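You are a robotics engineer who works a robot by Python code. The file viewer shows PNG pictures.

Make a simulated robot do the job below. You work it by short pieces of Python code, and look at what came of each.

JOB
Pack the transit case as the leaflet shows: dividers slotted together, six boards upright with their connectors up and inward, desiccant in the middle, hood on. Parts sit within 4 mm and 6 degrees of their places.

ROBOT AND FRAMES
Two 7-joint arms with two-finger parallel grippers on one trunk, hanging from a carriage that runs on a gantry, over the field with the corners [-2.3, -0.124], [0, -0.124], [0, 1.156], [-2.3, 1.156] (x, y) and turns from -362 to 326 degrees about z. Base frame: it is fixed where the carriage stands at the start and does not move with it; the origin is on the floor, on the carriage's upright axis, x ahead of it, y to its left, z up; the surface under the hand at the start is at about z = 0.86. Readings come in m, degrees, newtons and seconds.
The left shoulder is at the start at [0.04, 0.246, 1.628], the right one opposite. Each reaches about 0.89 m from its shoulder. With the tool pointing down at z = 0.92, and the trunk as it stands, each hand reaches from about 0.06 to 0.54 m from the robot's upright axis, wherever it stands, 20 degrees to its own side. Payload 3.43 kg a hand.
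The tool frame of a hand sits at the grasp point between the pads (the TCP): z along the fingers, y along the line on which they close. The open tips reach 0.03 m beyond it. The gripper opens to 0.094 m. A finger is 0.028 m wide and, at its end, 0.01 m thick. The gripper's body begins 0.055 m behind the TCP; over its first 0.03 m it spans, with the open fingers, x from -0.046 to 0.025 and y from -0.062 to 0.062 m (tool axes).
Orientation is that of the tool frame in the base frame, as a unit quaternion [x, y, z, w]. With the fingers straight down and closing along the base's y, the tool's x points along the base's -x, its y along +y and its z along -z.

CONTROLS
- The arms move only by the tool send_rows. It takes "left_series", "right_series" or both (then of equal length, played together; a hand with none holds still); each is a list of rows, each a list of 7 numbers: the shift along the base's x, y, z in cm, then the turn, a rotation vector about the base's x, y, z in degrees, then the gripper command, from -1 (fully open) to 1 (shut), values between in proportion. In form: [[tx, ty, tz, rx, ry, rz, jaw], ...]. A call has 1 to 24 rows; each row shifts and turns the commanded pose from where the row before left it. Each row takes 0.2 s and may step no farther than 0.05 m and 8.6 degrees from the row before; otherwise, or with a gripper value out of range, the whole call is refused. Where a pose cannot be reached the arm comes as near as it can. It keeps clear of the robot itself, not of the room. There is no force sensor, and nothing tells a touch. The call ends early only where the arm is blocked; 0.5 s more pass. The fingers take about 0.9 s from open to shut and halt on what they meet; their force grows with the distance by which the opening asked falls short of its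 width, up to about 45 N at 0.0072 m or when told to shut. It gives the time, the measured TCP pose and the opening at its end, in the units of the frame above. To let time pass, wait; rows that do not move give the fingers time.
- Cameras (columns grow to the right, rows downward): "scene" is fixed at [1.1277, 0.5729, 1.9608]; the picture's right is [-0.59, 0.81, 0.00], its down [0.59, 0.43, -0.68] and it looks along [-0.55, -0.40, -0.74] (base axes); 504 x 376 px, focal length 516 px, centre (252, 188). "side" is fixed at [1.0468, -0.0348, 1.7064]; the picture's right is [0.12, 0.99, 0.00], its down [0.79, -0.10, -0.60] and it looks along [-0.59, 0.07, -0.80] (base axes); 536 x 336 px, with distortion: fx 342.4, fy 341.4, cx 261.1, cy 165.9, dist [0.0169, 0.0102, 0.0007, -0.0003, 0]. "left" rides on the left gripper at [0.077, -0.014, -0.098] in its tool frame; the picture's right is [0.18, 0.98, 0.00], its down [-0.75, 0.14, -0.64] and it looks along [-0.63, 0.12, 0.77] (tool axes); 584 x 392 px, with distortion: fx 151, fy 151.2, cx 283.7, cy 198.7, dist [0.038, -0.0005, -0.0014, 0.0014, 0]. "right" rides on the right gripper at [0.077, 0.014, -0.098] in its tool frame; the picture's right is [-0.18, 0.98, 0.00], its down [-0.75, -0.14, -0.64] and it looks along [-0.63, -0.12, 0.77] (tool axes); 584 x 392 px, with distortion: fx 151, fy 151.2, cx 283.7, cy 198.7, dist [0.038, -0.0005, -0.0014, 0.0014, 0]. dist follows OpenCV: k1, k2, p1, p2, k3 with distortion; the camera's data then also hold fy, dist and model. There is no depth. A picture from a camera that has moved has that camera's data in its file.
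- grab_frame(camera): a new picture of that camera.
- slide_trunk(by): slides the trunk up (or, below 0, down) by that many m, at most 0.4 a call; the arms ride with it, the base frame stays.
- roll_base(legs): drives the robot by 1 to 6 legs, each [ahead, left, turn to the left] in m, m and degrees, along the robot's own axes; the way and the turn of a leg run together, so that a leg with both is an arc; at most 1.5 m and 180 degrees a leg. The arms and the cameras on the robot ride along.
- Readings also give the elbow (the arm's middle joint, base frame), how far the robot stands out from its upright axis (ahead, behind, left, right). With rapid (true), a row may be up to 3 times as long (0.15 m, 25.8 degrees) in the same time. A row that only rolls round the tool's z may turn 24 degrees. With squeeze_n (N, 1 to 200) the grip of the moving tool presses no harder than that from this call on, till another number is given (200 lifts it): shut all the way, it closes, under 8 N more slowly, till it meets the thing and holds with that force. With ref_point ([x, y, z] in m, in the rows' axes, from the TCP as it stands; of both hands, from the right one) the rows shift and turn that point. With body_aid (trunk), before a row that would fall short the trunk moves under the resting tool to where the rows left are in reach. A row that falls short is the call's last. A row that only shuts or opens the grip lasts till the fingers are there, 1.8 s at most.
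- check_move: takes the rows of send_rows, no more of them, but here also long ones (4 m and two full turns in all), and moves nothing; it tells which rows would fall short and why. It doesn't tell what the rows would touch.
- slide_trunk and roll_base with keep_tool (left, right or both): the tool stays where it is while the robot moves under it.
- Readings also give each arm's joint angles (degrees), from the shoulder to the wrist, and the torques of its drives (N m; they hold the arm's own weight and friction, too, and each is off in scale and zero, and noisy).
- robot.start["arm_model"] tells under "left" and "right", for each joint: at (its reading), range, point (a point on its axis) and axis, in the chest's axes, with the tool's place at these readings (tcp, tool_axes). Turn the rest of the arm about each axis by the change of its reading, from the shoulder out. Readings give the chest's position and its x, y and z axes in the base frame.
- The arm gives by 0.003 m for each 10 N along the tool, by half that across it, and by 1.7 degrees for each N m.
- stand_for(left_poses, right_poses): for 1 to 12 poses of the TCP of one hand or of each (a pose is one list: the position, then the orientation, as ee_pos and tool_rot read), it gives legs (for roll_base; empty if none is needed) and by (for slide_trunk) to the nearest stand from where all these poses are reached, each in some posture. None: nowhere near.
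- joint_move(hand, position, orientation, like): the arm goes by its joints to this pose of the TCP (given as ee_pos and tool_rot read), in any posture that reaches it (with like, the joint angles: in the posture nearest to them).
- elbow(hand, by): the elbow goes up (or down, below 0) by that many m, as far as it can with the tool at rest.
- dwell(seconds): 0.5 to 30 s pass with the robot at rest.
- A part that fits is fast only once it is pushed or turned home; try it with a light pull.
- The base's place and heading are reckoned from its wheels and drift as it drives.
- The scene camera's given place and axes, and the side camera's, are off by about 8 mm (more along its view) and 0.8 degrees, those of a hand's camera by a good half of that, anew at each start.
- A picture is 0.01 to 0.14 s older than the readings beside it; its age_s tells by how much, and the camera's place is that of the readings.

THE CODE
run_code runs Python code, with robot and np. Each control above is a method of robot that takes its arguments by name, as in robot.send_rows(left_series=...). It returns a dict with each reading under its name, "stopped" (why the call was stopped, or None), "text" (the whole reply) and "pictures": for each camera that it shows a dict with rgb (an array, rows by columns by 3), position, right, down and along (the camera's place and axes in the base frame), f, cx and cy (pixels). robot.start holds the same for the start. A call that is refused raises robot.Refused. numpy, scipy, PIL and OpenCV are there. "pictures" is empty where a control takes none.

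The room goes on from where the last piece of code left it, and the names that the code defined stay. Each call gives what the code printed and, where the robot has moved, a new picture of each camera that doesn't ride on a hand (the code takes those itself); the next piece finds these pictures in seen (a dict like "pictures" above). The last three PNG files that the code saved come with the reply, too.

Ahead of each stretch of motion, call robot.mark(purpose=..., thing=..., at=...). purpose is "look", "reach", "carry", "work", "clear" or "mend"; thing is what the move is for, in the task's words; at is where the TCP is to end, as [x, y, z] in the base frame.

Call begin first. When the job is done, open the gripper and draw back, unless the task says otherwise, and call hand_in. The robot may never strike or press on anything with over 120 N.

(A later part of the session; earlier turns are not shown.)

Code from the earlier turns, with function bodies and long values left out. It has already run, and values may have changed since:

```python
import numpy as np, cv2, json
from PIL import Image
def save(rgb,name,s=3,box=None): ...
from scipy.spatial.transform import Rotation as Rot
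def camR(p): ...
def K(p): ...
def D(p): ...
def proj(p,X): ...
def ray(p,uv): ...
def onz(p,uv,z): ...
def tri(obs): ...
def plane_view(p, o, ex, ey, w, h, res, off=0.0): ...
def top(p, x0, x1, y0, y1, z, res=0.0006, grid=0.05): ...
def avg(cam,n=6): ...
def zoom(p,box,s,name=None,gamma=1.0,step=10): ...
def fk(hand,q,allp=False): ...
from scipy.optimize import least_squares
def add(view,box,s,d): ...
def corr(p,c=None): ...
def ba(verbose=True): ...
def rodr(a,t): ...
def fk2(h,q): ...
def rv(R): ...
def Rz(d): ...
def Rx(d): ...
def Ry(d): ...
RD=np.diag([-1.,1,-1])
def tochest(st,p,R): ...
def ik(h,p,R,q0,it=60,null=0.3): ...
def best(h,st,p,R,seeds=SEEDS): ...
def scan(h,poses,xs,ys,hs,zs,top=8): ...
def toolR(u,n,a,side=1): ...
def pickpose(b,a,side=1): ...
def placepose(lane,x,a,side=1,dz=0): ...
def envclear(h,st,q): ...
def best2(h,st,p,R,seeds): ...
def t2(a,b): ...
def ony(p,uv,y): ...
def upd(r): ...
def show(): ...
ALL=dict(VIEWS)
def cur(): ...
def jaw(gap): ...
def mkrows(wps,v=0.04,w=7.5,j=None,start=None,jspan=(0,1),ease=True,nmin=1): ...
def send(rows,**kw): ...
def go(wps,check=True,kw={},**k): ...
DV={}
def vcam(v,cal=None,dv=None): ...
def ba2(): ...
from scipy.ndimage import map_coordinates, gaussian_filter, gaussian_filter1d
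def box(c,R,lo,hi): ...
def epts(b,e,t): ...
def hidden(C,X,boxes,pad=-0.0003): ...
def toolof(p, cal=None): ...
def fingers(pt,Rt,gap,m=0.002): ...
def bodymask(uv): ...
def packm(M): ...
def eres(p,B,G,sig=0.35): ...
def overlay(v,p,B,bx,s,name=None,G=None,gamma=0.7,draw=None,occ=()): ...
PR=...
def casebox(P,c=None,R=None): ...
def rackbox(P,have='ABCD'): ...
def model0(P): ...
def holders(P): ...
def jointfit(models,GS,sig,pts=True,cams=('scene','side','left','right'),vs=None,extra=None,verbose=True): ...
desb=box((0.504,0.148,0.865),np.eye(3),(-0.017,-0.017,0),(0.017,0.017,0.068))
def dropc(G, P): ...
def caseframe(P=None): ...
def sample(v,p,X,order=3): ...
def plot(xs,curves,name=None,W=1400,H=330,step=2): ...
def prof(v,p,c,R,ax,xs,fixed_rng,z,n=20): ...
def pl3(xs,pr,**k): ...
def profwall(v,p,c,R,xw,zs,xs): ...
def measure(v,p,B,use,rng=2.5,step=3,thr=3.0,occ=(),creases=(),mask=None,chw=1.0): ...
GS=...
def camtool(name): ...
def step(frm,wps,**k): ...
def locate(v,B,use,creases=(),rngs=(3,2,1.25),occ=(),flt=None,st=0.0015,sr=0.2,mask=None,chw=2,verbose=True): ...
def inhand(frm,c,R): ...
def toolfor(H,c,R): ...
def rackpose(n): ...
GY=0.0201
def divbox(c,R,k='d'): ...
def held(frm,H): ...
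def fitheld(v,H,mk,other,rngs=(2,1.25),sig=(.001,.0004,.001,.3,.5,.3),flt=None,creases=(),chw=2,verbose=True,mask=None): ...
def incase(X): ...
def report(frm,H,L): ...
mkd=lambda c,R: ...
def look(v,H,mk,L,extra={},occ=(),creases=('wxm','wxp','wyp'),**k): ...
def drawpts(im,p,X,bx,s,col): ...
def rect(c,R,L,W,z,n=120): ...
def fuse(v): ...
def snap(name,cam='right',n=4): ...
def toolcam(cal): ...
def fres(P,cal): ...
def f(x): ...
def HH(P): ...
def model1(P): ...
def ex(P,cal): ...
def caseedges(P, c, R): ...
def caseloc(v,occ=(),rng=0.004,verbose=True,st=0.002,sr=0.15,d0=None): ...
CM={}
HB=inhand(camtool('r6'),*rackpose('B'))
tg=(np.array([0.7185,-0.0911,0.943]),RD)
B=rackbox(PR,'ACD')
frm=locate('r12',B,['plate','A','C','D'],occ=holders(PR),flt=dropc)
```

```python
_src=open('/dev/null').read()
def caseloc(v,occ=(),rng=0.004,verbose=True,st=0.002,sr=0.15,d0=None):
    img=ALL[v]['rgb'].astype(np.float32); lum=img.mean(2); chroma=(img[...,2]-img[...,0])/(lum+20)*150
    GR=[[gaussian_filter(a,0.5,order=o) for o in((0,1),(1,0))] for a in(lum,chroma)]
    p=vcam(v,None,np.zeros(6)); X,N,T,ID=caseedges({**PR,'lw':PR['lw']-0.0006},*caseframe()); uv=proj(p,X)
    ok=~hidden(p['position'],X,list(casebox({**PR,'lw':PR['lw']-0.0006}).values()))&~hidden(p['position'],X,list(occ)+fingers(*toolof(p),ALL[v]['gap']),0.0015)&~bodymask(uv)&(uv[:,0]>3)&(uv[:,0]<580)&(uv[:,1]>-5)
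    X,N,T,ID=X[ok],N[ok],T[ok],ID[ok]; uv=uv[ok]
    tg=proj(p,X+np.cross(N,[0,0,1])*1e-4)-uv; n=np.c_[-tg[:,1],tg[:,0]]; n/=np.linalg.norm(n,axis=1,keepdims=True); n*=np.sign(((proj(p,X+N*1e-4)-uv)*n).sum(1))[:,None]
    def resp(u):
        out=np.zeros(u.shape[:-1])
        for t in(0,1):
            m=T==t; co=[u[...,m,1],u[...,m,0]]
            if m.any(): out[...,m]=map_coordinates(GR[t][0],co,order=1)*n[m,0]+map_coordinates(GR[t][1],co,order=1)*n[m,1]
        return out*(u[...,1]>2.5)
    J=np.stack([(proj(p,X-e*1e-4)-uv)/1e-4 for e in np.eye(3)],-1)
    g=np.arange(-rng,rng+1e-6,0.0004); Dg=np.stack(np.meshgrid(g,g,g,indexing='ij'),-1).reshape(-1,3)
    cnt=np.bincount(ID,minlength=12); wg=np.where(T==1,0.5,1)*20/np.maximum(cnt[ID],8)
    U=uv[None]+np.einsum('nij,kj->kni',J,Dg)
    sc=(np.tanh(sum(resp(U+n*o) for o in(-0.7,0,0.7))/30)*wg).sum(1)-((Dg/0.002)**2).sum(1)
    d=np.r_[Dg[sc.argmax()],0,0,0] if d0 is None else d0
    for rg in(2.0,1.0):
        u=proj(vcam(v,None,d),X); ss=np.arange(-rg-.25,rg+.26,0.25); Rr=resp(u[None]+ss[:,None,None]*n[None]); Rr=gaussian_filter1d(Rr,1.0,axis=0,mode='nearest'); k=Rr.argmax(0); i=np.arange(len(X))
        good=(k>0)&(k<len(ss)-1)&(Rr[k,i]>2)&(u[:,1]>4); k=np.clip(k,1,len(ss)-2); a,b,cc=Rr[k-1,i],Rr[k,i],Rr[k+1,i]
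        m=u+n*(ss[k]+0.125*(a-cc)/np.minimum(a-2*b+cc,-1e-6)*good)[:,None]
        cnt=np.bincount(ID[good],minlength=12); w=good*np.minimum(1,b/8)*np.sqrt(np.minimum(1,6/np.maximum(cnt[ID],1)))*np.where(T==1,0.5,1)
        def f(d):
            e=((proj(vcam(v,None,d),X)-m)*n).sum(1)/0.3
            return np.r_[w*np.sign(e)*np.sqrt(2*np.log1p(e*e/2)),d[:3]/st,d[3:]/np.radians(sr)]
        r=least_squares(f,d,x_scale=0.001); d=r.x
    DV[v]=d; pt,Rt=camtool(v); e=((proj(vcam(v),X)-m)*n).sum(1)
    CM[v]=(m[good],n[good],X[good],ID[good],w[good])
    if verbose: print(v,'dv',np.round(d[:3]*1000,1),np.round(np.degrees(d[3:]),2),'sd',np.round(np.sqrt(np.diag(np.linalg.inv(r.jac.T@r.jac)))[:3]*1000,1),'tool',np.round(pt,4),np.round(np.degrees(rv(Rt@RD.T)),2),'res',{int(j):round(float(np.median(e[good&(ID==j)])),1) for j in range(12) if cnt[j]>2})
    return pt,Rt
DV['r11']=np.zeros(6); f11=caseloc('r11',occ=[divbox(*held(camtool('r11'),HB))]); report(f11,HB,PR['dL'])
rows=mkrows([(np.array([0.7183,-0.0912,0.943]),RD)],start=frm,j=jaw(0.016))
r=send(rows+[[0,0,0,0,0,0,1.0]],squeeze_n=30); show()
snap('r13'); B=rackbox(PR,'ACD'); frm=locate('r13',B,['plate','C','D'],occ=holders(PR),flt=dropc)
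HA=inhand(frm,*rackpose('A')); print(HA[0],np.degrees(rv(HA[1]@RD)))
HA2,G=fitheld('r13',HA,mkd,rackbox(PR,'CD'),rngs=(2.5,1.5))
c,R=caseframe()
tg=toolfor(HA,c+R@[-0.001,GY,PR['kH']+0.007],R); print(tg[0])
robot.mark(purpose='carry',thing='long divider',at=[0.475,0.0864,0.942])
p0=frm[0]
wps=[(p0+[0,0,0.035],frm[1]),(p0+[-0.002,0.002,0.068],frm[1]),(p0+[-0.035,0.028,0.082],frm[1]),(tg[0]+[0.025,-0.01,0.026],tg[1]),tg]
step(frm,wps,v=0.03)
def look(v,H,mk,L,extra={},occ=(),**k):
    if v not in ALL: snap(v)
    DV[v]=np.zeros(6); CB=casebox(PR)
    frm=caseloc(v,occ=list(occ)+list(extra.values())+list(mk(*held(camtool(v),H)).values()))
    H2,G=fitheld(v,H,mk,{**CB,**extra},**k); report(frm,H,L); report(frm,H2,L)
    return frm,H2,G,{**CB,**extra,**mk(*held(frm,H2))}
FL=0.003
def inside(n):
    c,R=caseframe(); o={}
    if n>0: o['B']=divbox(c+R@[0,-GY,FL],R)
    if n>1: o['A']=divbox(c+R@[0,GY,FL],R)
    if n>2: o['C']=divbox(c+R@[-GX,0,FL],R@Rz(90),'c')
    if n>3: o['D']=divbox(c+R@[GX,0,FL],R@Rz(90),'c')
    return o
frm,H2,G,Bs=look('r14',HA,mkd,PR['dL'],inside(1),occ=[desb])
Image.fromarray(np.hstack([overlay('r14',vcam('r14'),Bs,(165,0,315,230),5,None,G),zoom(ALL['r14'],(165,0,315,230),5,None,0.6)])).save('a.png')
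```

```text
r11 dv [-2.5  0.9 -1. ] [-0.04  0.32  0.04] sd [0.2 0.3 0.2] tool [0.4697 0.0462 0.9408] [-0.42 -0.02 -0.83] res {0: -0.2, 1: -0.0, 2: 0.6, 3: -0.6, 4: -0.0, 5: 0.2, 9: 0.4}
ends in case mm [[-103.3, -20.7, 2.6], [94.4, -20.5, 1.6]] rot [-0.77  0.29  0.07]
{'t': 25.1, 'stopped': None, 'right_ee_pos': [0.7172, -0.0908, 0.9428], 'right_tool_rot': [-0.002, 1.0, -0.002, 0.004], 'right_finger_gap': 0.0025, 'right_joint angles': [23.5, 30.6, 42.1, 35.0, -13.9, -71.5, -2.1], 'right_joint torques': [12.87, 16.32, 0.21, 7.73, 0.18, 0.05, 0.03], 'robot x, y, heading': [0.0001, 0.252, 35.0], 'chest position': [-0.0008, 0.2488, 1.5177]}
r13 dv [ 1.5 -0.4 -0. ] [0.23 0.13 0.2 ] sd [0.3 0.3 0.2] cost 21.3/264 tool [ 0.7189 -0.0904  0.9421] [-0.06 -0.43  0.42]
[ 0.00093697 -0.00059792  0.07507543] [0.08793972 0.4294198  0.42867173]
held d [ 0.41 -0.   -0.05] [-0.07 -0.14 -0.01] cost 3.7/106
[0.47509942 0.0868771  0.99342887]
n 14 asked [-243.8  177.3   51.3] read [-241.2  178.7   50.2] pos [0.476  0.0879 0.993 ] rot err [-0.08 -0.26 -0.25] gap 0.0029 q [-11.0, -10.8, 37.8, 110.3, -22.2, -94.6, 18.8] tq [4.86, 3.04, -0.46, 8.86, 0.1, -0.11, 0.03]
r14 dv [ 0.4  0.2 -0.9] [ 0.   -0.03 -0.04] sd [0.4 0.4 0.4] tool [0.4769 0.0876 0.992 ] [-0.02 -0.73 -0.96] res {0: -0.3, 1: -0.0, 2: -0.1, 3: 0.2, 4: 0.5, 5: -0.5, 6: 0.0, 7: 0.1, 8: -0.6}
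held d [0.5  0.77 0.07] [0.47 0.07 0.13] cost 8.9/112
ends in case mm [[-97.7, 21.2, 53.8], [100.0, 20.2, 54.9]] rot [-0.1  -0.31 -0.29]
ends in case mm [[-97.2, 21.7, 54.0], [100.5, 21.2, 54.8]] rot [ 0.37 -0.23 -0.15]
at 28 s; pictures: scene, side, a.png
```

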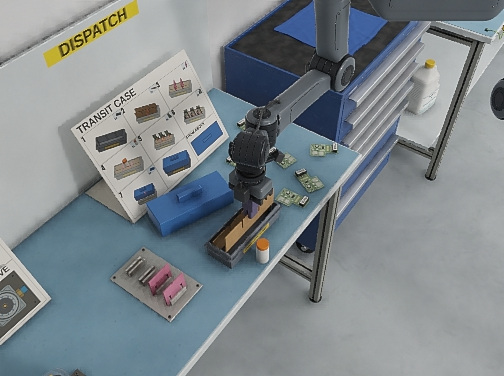

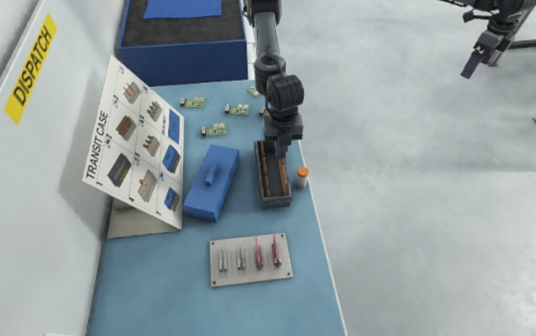

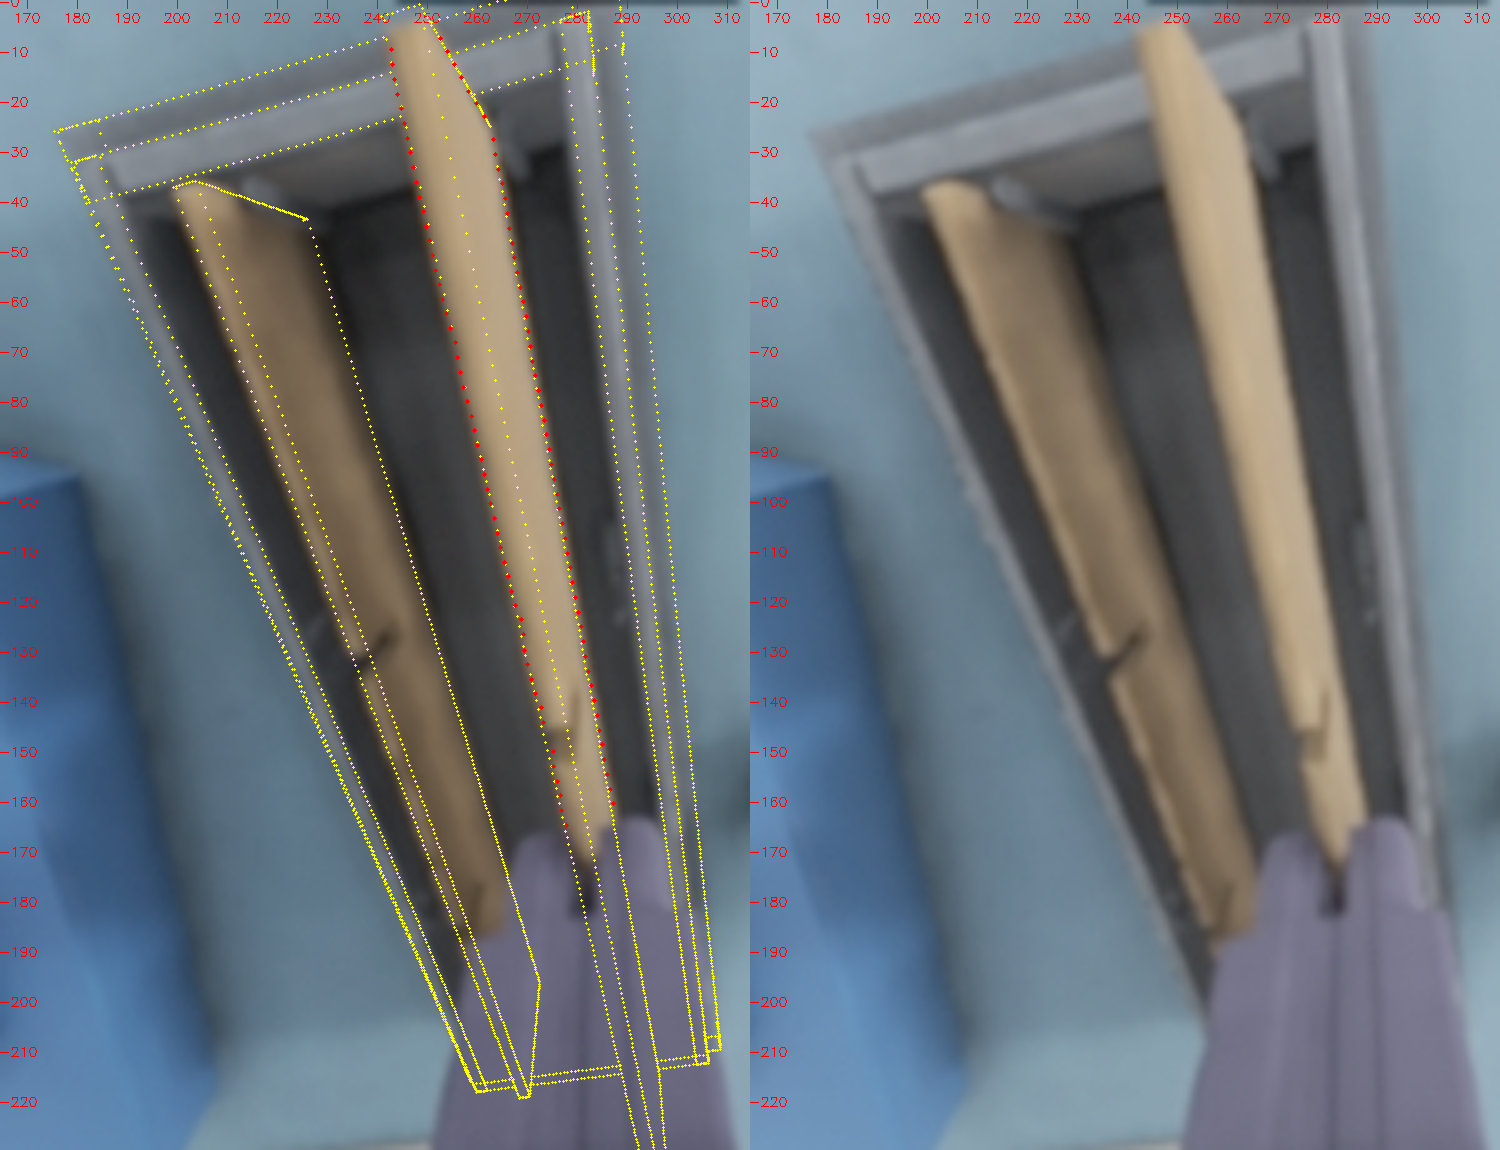

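```python
HA=H2
tg=toolfor(HA,c+R@[0.0,GY,PR['kH']+0.0015],R)
step(frm,[tg],nmin=2)
frm,H2,G,Bs=look('r15',HA,mkd,PR['dL'],inside(1),occ=[desb])
Image.fromarray(np.hstack([overlay('r15',vcam('r15'),Bs,(225,0,295,70),10,None,G),zoom(ALL['r15'],(225,0,295,70),10,None,0.6)])).save('a.png')
snap('s15','scene');snap('d15','side')
Image.fromarray(np.hstack([overlay('d15',vcam('d15'),Bs,(250,170,300,215),14),zoom(ALL['d15'],(250,170,300,215),14,None,0.7)])).save('b.png')
```

```text
n 2 asked [-1.4 -0.8 -4.2] read [-2.2 -0.8 -2.1] pos [0.4738 0.0871 0.9909] rot err [-0.07  0.15 -0.12] gap 0.0029 q [-11.3, -10.4, 37.3, 109.7, -22.0, -94.5, 19.2] tq [4.54, 3.21, -0.31, 8.71, 0.14, 0.0, 0.04]
r15 dv [ 1.5  0.7 -1.9] [ 0.01 -0.03 -0.04] sd [0.4 0.4 0.4] tool [0.4757 0.0872 0.9888] [-0.41 -0.38 -0.94] res {0: -0.4, 1: -0.0, 2: -0.2, 3: 0.3, 4: 0.5, 5: -0.5, 6: 0.0, 7: 0.1, 8: -0.8}
held d [0.06 0.41 0.13] [ 0.21 -0.12  0.16] cost 4.1/114
ends in case mm [[-98.8, 20.8, 51.4], [98.9, 20.3, 51.0]] rot [-0.02  0.11 -0.14]
ends in case mm [[-98.7, 20.9, 51.3], [99.0, 21.0, 51.3]] rot [ 0.19 -0.01  0.02]
at 29 s; pictures: scene, side, a.png, b.png
```

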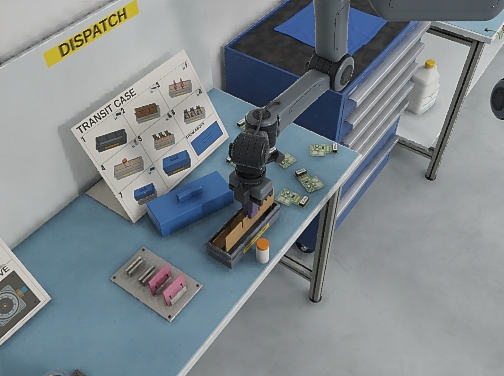

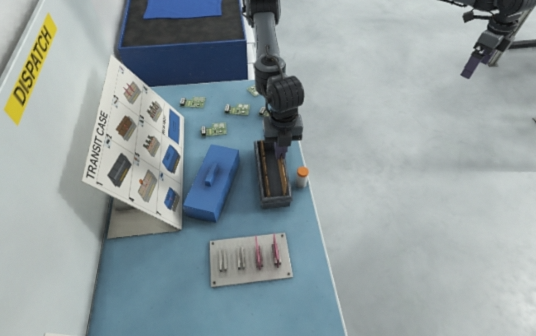

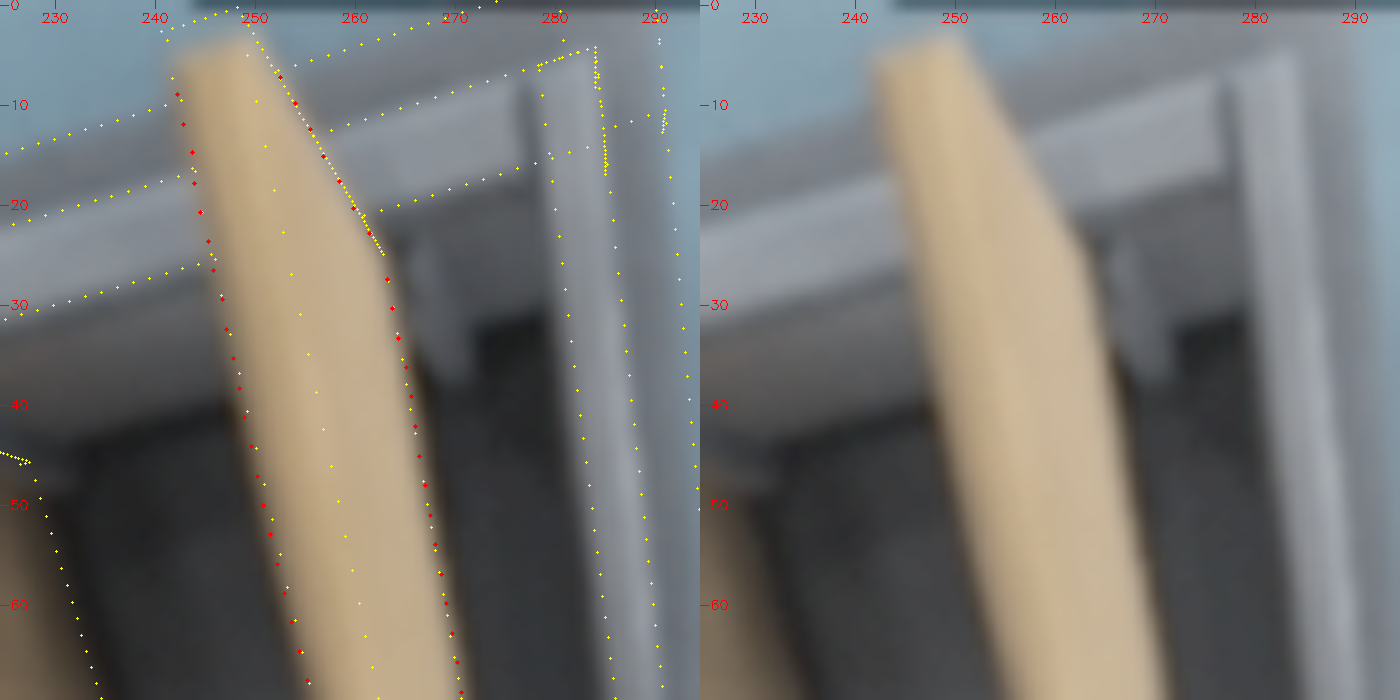

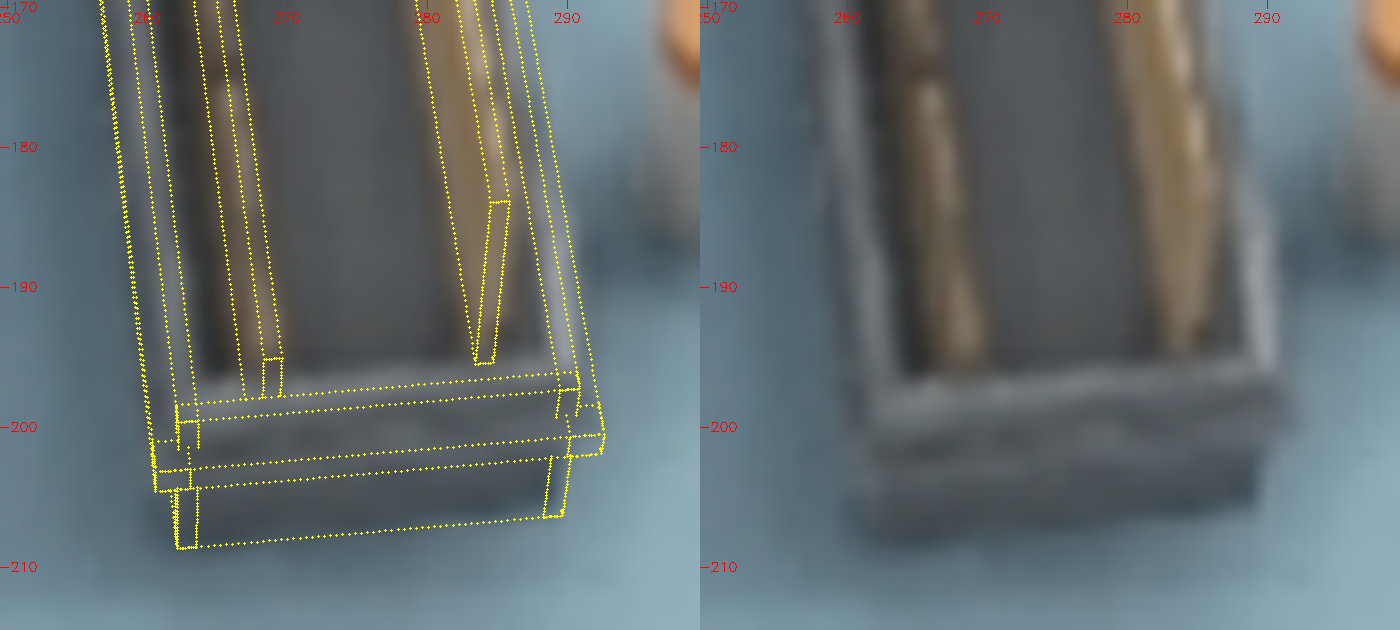

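```python
HA=H2
tg1=toolfor(HA,c+R@[-0.0002,GY-0.0002,PR['kH']-0.001],R); tg=toolfor(HA,c+R@[-0.0002,GY-0.0003,PR['kH']-0.017],R)
rows=mkrows([tg1],start=frm)+mkrows([tg],start=tg1,nmin=3,ease=False)
send(rows); show()
frm,H2,G,Bs=look('r16',HA,mkd,PR['dL'],inside(1),occ=[desb])
Image.fromarray(np.hstack([overlay('r16',vcam('r16'),Bs,(165,0,315,230),5,None,G),zoom(ALL['r16'],(165,0,315,230),5,None,0.6)])).save('a.png')
```

```text
{'t': 30.2, 'stopped': None, 'right_ee_pos': [0.4732, 0.0853, 0.9699], 'right_tool_rot': [0.008, 1.0, -0.004, 0.003], 'right_finger_gap': 0.0029, 'right_joint angles': [-12.2, -9.1, 36.1, 106.6, -21.6, -91.2, 20.3], 'right_joint torques': [4.12, 3.51, -0.34, 8.65, 0.17, 0.05, 0.02], 'robot x, y, heading': [0.0001, 0.252, 35.0], 'chest position': [-0.0009, 0.2483, 1.5189]}
r16 dv [ 1.4  1.  -0.9] [-0.   -0.06 -0.08] sd [0.4 0.4 0.3] tool [0.475  0.0866 0.9693] [-0.38 -0.36 -0.95] res {0: -0.1, 1: -0.0, 3: 0.3, 4: 0.5, 5: -0.4, 6: -0.0, 7: 0.0, 8: -0.7}
held d [-0.14  0.15  0.13] [ 0.06 -0.13  0.15] cost 2.8/110
ends in case mm [[-99.5, 20.4, 31.8], [98.3, 20.4, 31.8]] rot [0.22 0.02 0.01]
ends in case mm [[-99.6, 20.3, 31.7], [98.1, 20.8, 32.1]] rot [ 0.29 -0.11  0.16]
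at 30 s; pictures: scene, side, a.png
```

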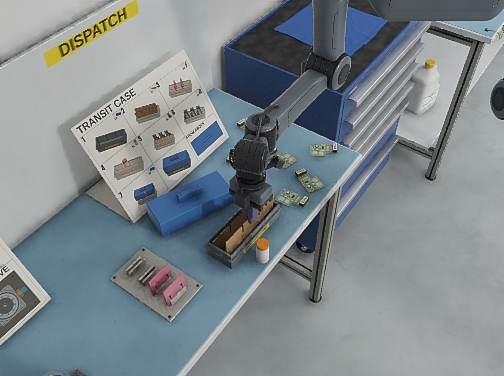

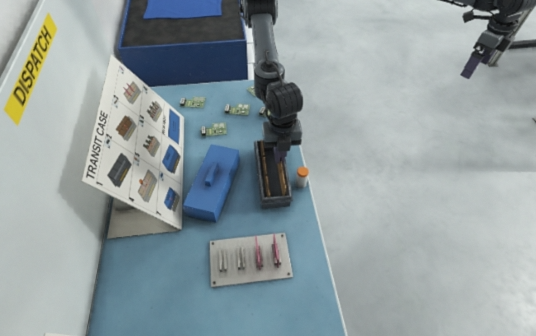

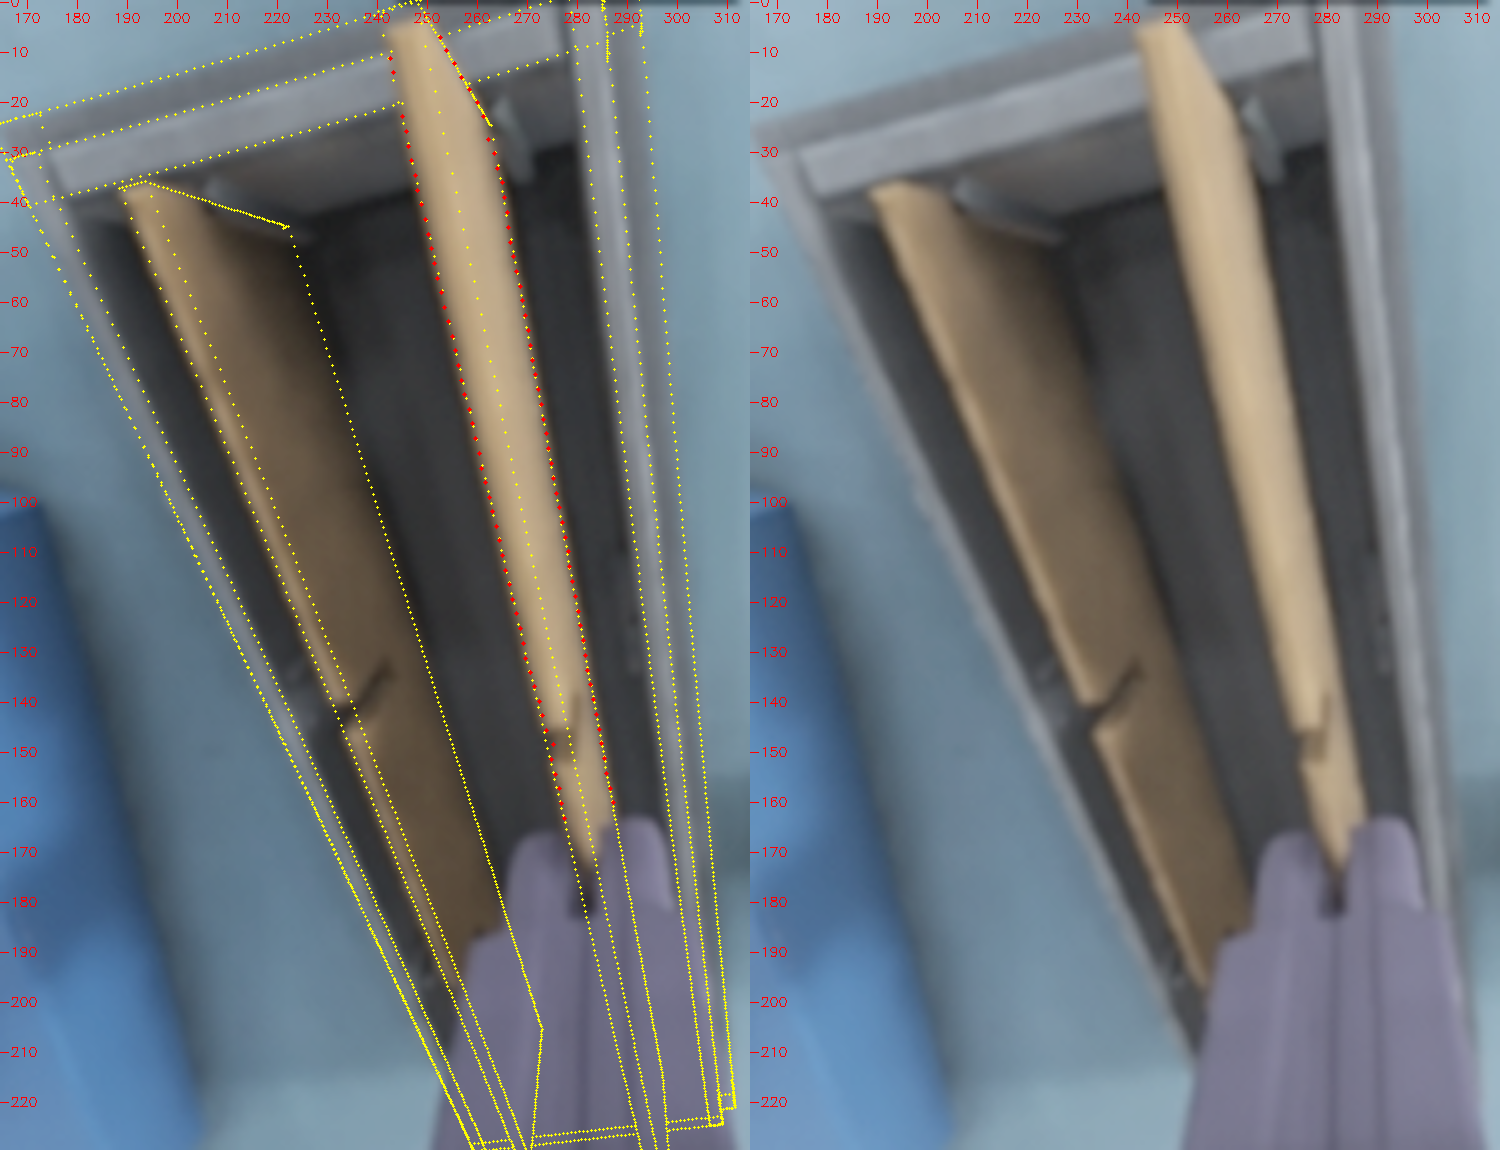

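```python
tg=toolfor(HA,c+R@[0.0,GY-0.0002,0.0015],R)
step(frm,[tg],nmin=5)
frm,H2,G,Bs=look('r17',HA,mkd,PR['dL'],inside(1),occ=[desb]); show()
Image.fromarray(np.hstack([overlay('r17',vcam('r17'),Bs,(140,0,320,250),4.2,None,G),zoom(ALL['r17'],(140,0,320,250),4.2,None,0.6)])).save('a.png')
```

```text
n 5 asked [  0.6  -0.2 -30.3] read [  0.1   1.  -28.9] pos [0.4733 0.0863 0.941 ] rot err [-0.2  -0.08  0.16] gap 0.0029 q [-13.5, -6.4, 33.2, 101.7, -20.2, -86.2, 22.3] tq [3.58, 3.69, 0.21, 7.28, 0.16, -0.01, 0.08]
r17 dv [ 1.6  0.9 -1.2] [-0.04 -0.03 -0.23] sd [0.3 0.3 0.3] tool [0.4749 0.0868 0.94  ] [-0.81 -0.51 -1.  ] res {0: -0.6, 1: -0.1, 3: 0.3, 4: 0.6, 5: -0.8, 6: -0.2, 7: -0.2, 8: -1.0}
held d [-0.3   0.06  0.02] [-0.13 -0.11  0.18] cost 5.1/66
ends in case mm [[-99.3, 20.1, 2.3], [98.4, 20.0, 2.8]] rot [-0.2  -0.14 -0.04]
ends in case mm [[-99.6, 19.9, 2.1], [98.1, 20.4, 3.0]] rot [-0.33 -0.24  0.14]
{'t': 31.4, 'stopped': None, 'right_ee_pos': [0.4733, 0.0863, 0.941], 'right_tool_rot': [0.007, 1.0, -0.007, 0.004], 'right_finger_gap': 0.0029, 'right_joint angles': [-13.5, -6.4, 33.2, 101.7, -20.2, -86.2, 22.3], 'right_joint torques': [3.58, 3.69, 0.21, 7.28, 0.16, -0.01, 0.08], 'robot x, y, heading': [0.0001, 0.252, 35.0], 'chest position': [-0.0009, 0.2483, 1.519]}
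at 31 s; pictures: scene, side, a.png
```

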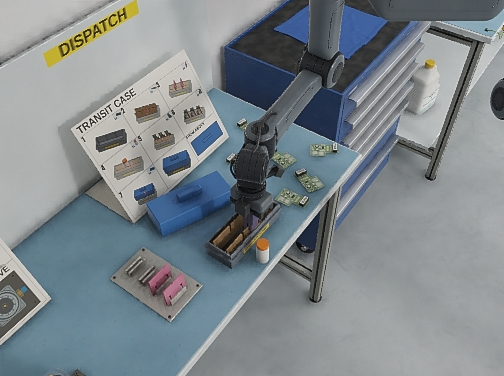

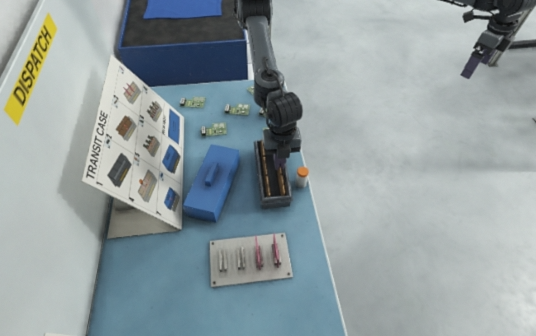

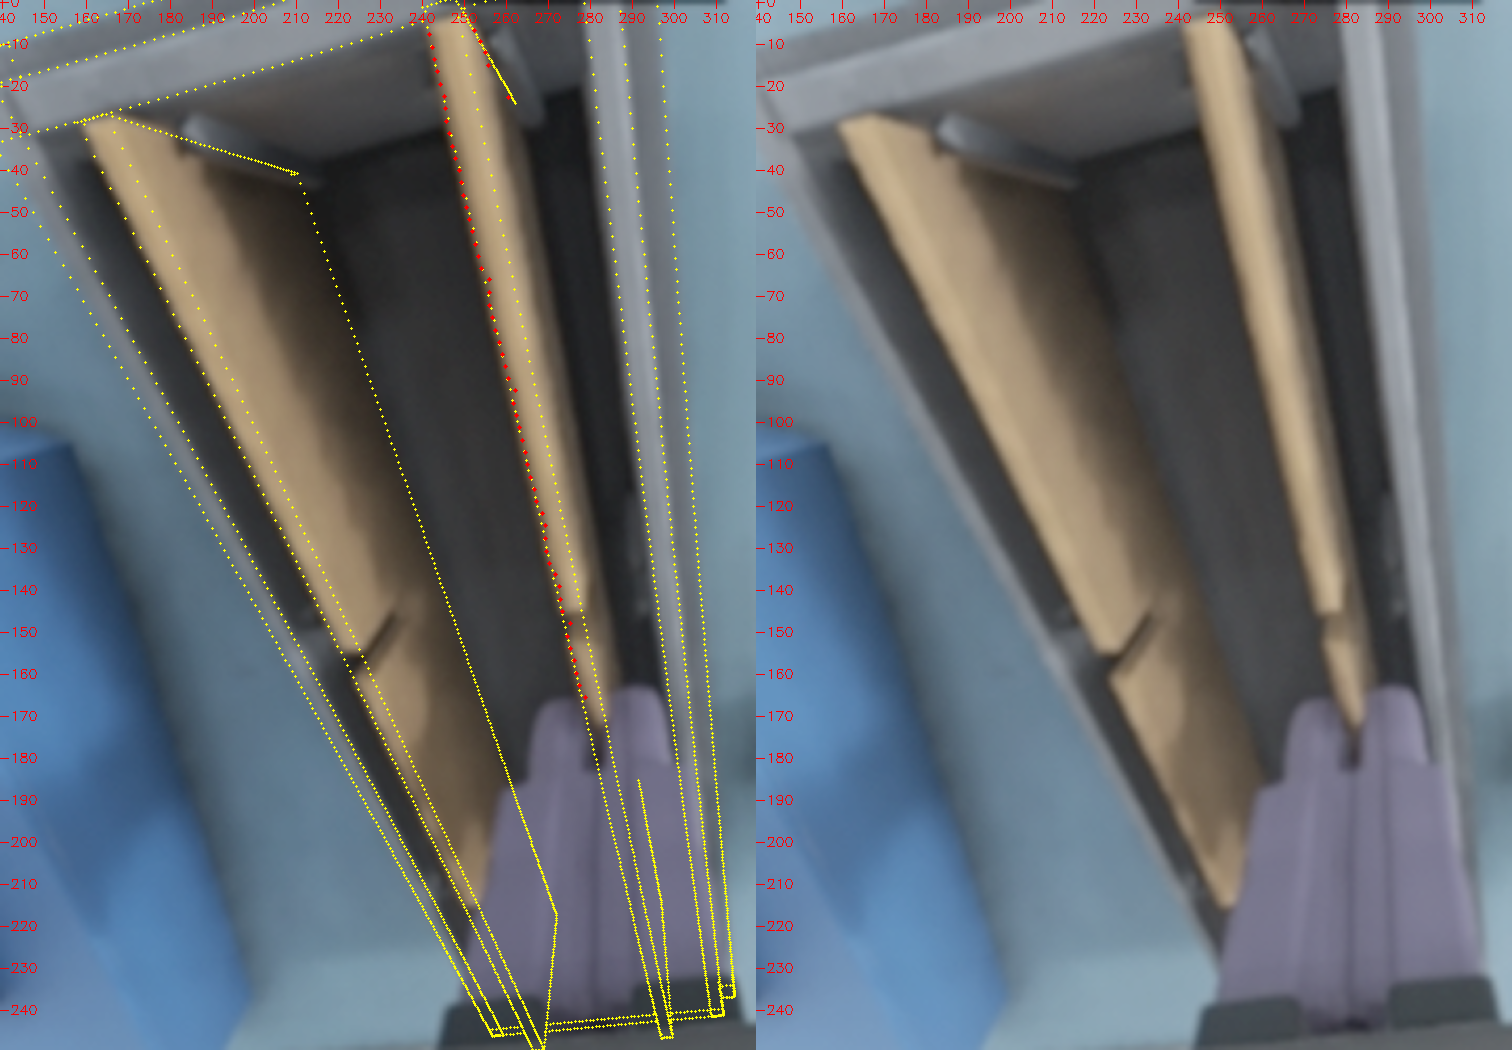

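```python
robot.mark(purpose='clear',thing='long divider',at=[0.475,0.087,0.985])
r=send([[0,0,0,0,0,0,jaw(0.008)]])
robot.mark(purpose='reach',thing='cross divider',at=[0.719,0.0412,0.941])
f0=(frm[0]+[0,0,-0.001],frm[1]); tg=(np.array([0.7192,0.0415,0.9405]),RD)
step(f0,[(f0[0]+[0,0,0.03],f0[1]),(f0[0]+[0.03,-0.002,0.052],f0[1]),(tg[0]+[-0.035,0.004,0.05],RD),(tg[0]+[0,0,0.028],RD),tg],j=jaw(0.026),jspan=(0.2,0.5),v=0.035)
snap('r18'); snap('s18','scene'); snap('d18','side')
B=rackbox(PR,'CD')
frm=locate('r18',B,['plate','C'],occ=holders(PR),flt=dropc)
print(inhand(frm,*rackpose('D'))[0])
overlay('r18',vcam('r18'),B,(170,80,340,230),8,'a.png',GS['r18'])
def faceview(v,n,k,L,side=1,res=0.00015):
    c0,R0=rackpose(n); o=c0+R0@[-L,side*PR[k+'T'],0.062]
    im=plane_view(vcam(v),o,R0[:,0],-R0[:,2],2*L,0.068,res).copy()
    for x in range(-int(L*1000)//5*5,int(L*1000),5):
        cc=int((x/1000+L)/res); cv2.line(im,(cc,0),(cc,10),(255,0,0),1)
        if x%10==0: cv2.putText(im,str(x),(cc-10,24),0,0.45,(255,0,0),1)
    for z in range(0,61,10): cv2.putText(im,'- %d'%z,(0,int((0.062-z/1000)/res)+4),0,0.45,(255,0,0),1)
    return im
Image.fromarray(np.vstack([faceview('r1','B','d',0.11),faceview('r1','A','d',0.11),faceview('r5','A','d',0.11)])).save('b.png')
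Image.fromarray(np.vstack([np.hstack([faceview('r2','D','c',0.04,1,0.00011),faceview('r1','D','c',0.04,1,0.00011)]),np.hstack([faceview('r12','D','c',0.04,-1,0.00011),faceview('r12','C','c',0.04,-1,0.00011)])])).save('c.png')
```

```text
n 11 asked [244.3 -45.3   1.5] read [244.6 -46.6   3.2] pos [0.7178 0.0388 0.9417] rot err [-0.34  0.    0.11] gap 0.0261 q [24.1, 21.2, 31.9, 45.1, -14.5, -76.1, 11.5] tq [14.28, 11.72, 0.61, 8.14, 0.05, -0.14, 0.11]
r18 dv [ 0.3  1.9 -0.6] [-0.43  0.07  0.04] sd [0.3 0.2 0.3] cost 6.1/168 tool [0.7181 0.0401 0.9399] [-0.65  0.15  0.11]
[-0.00128474  0.00443441  0.07280941]
at 35 s; pictures: scene, side, a.png, b.png, c.png
```

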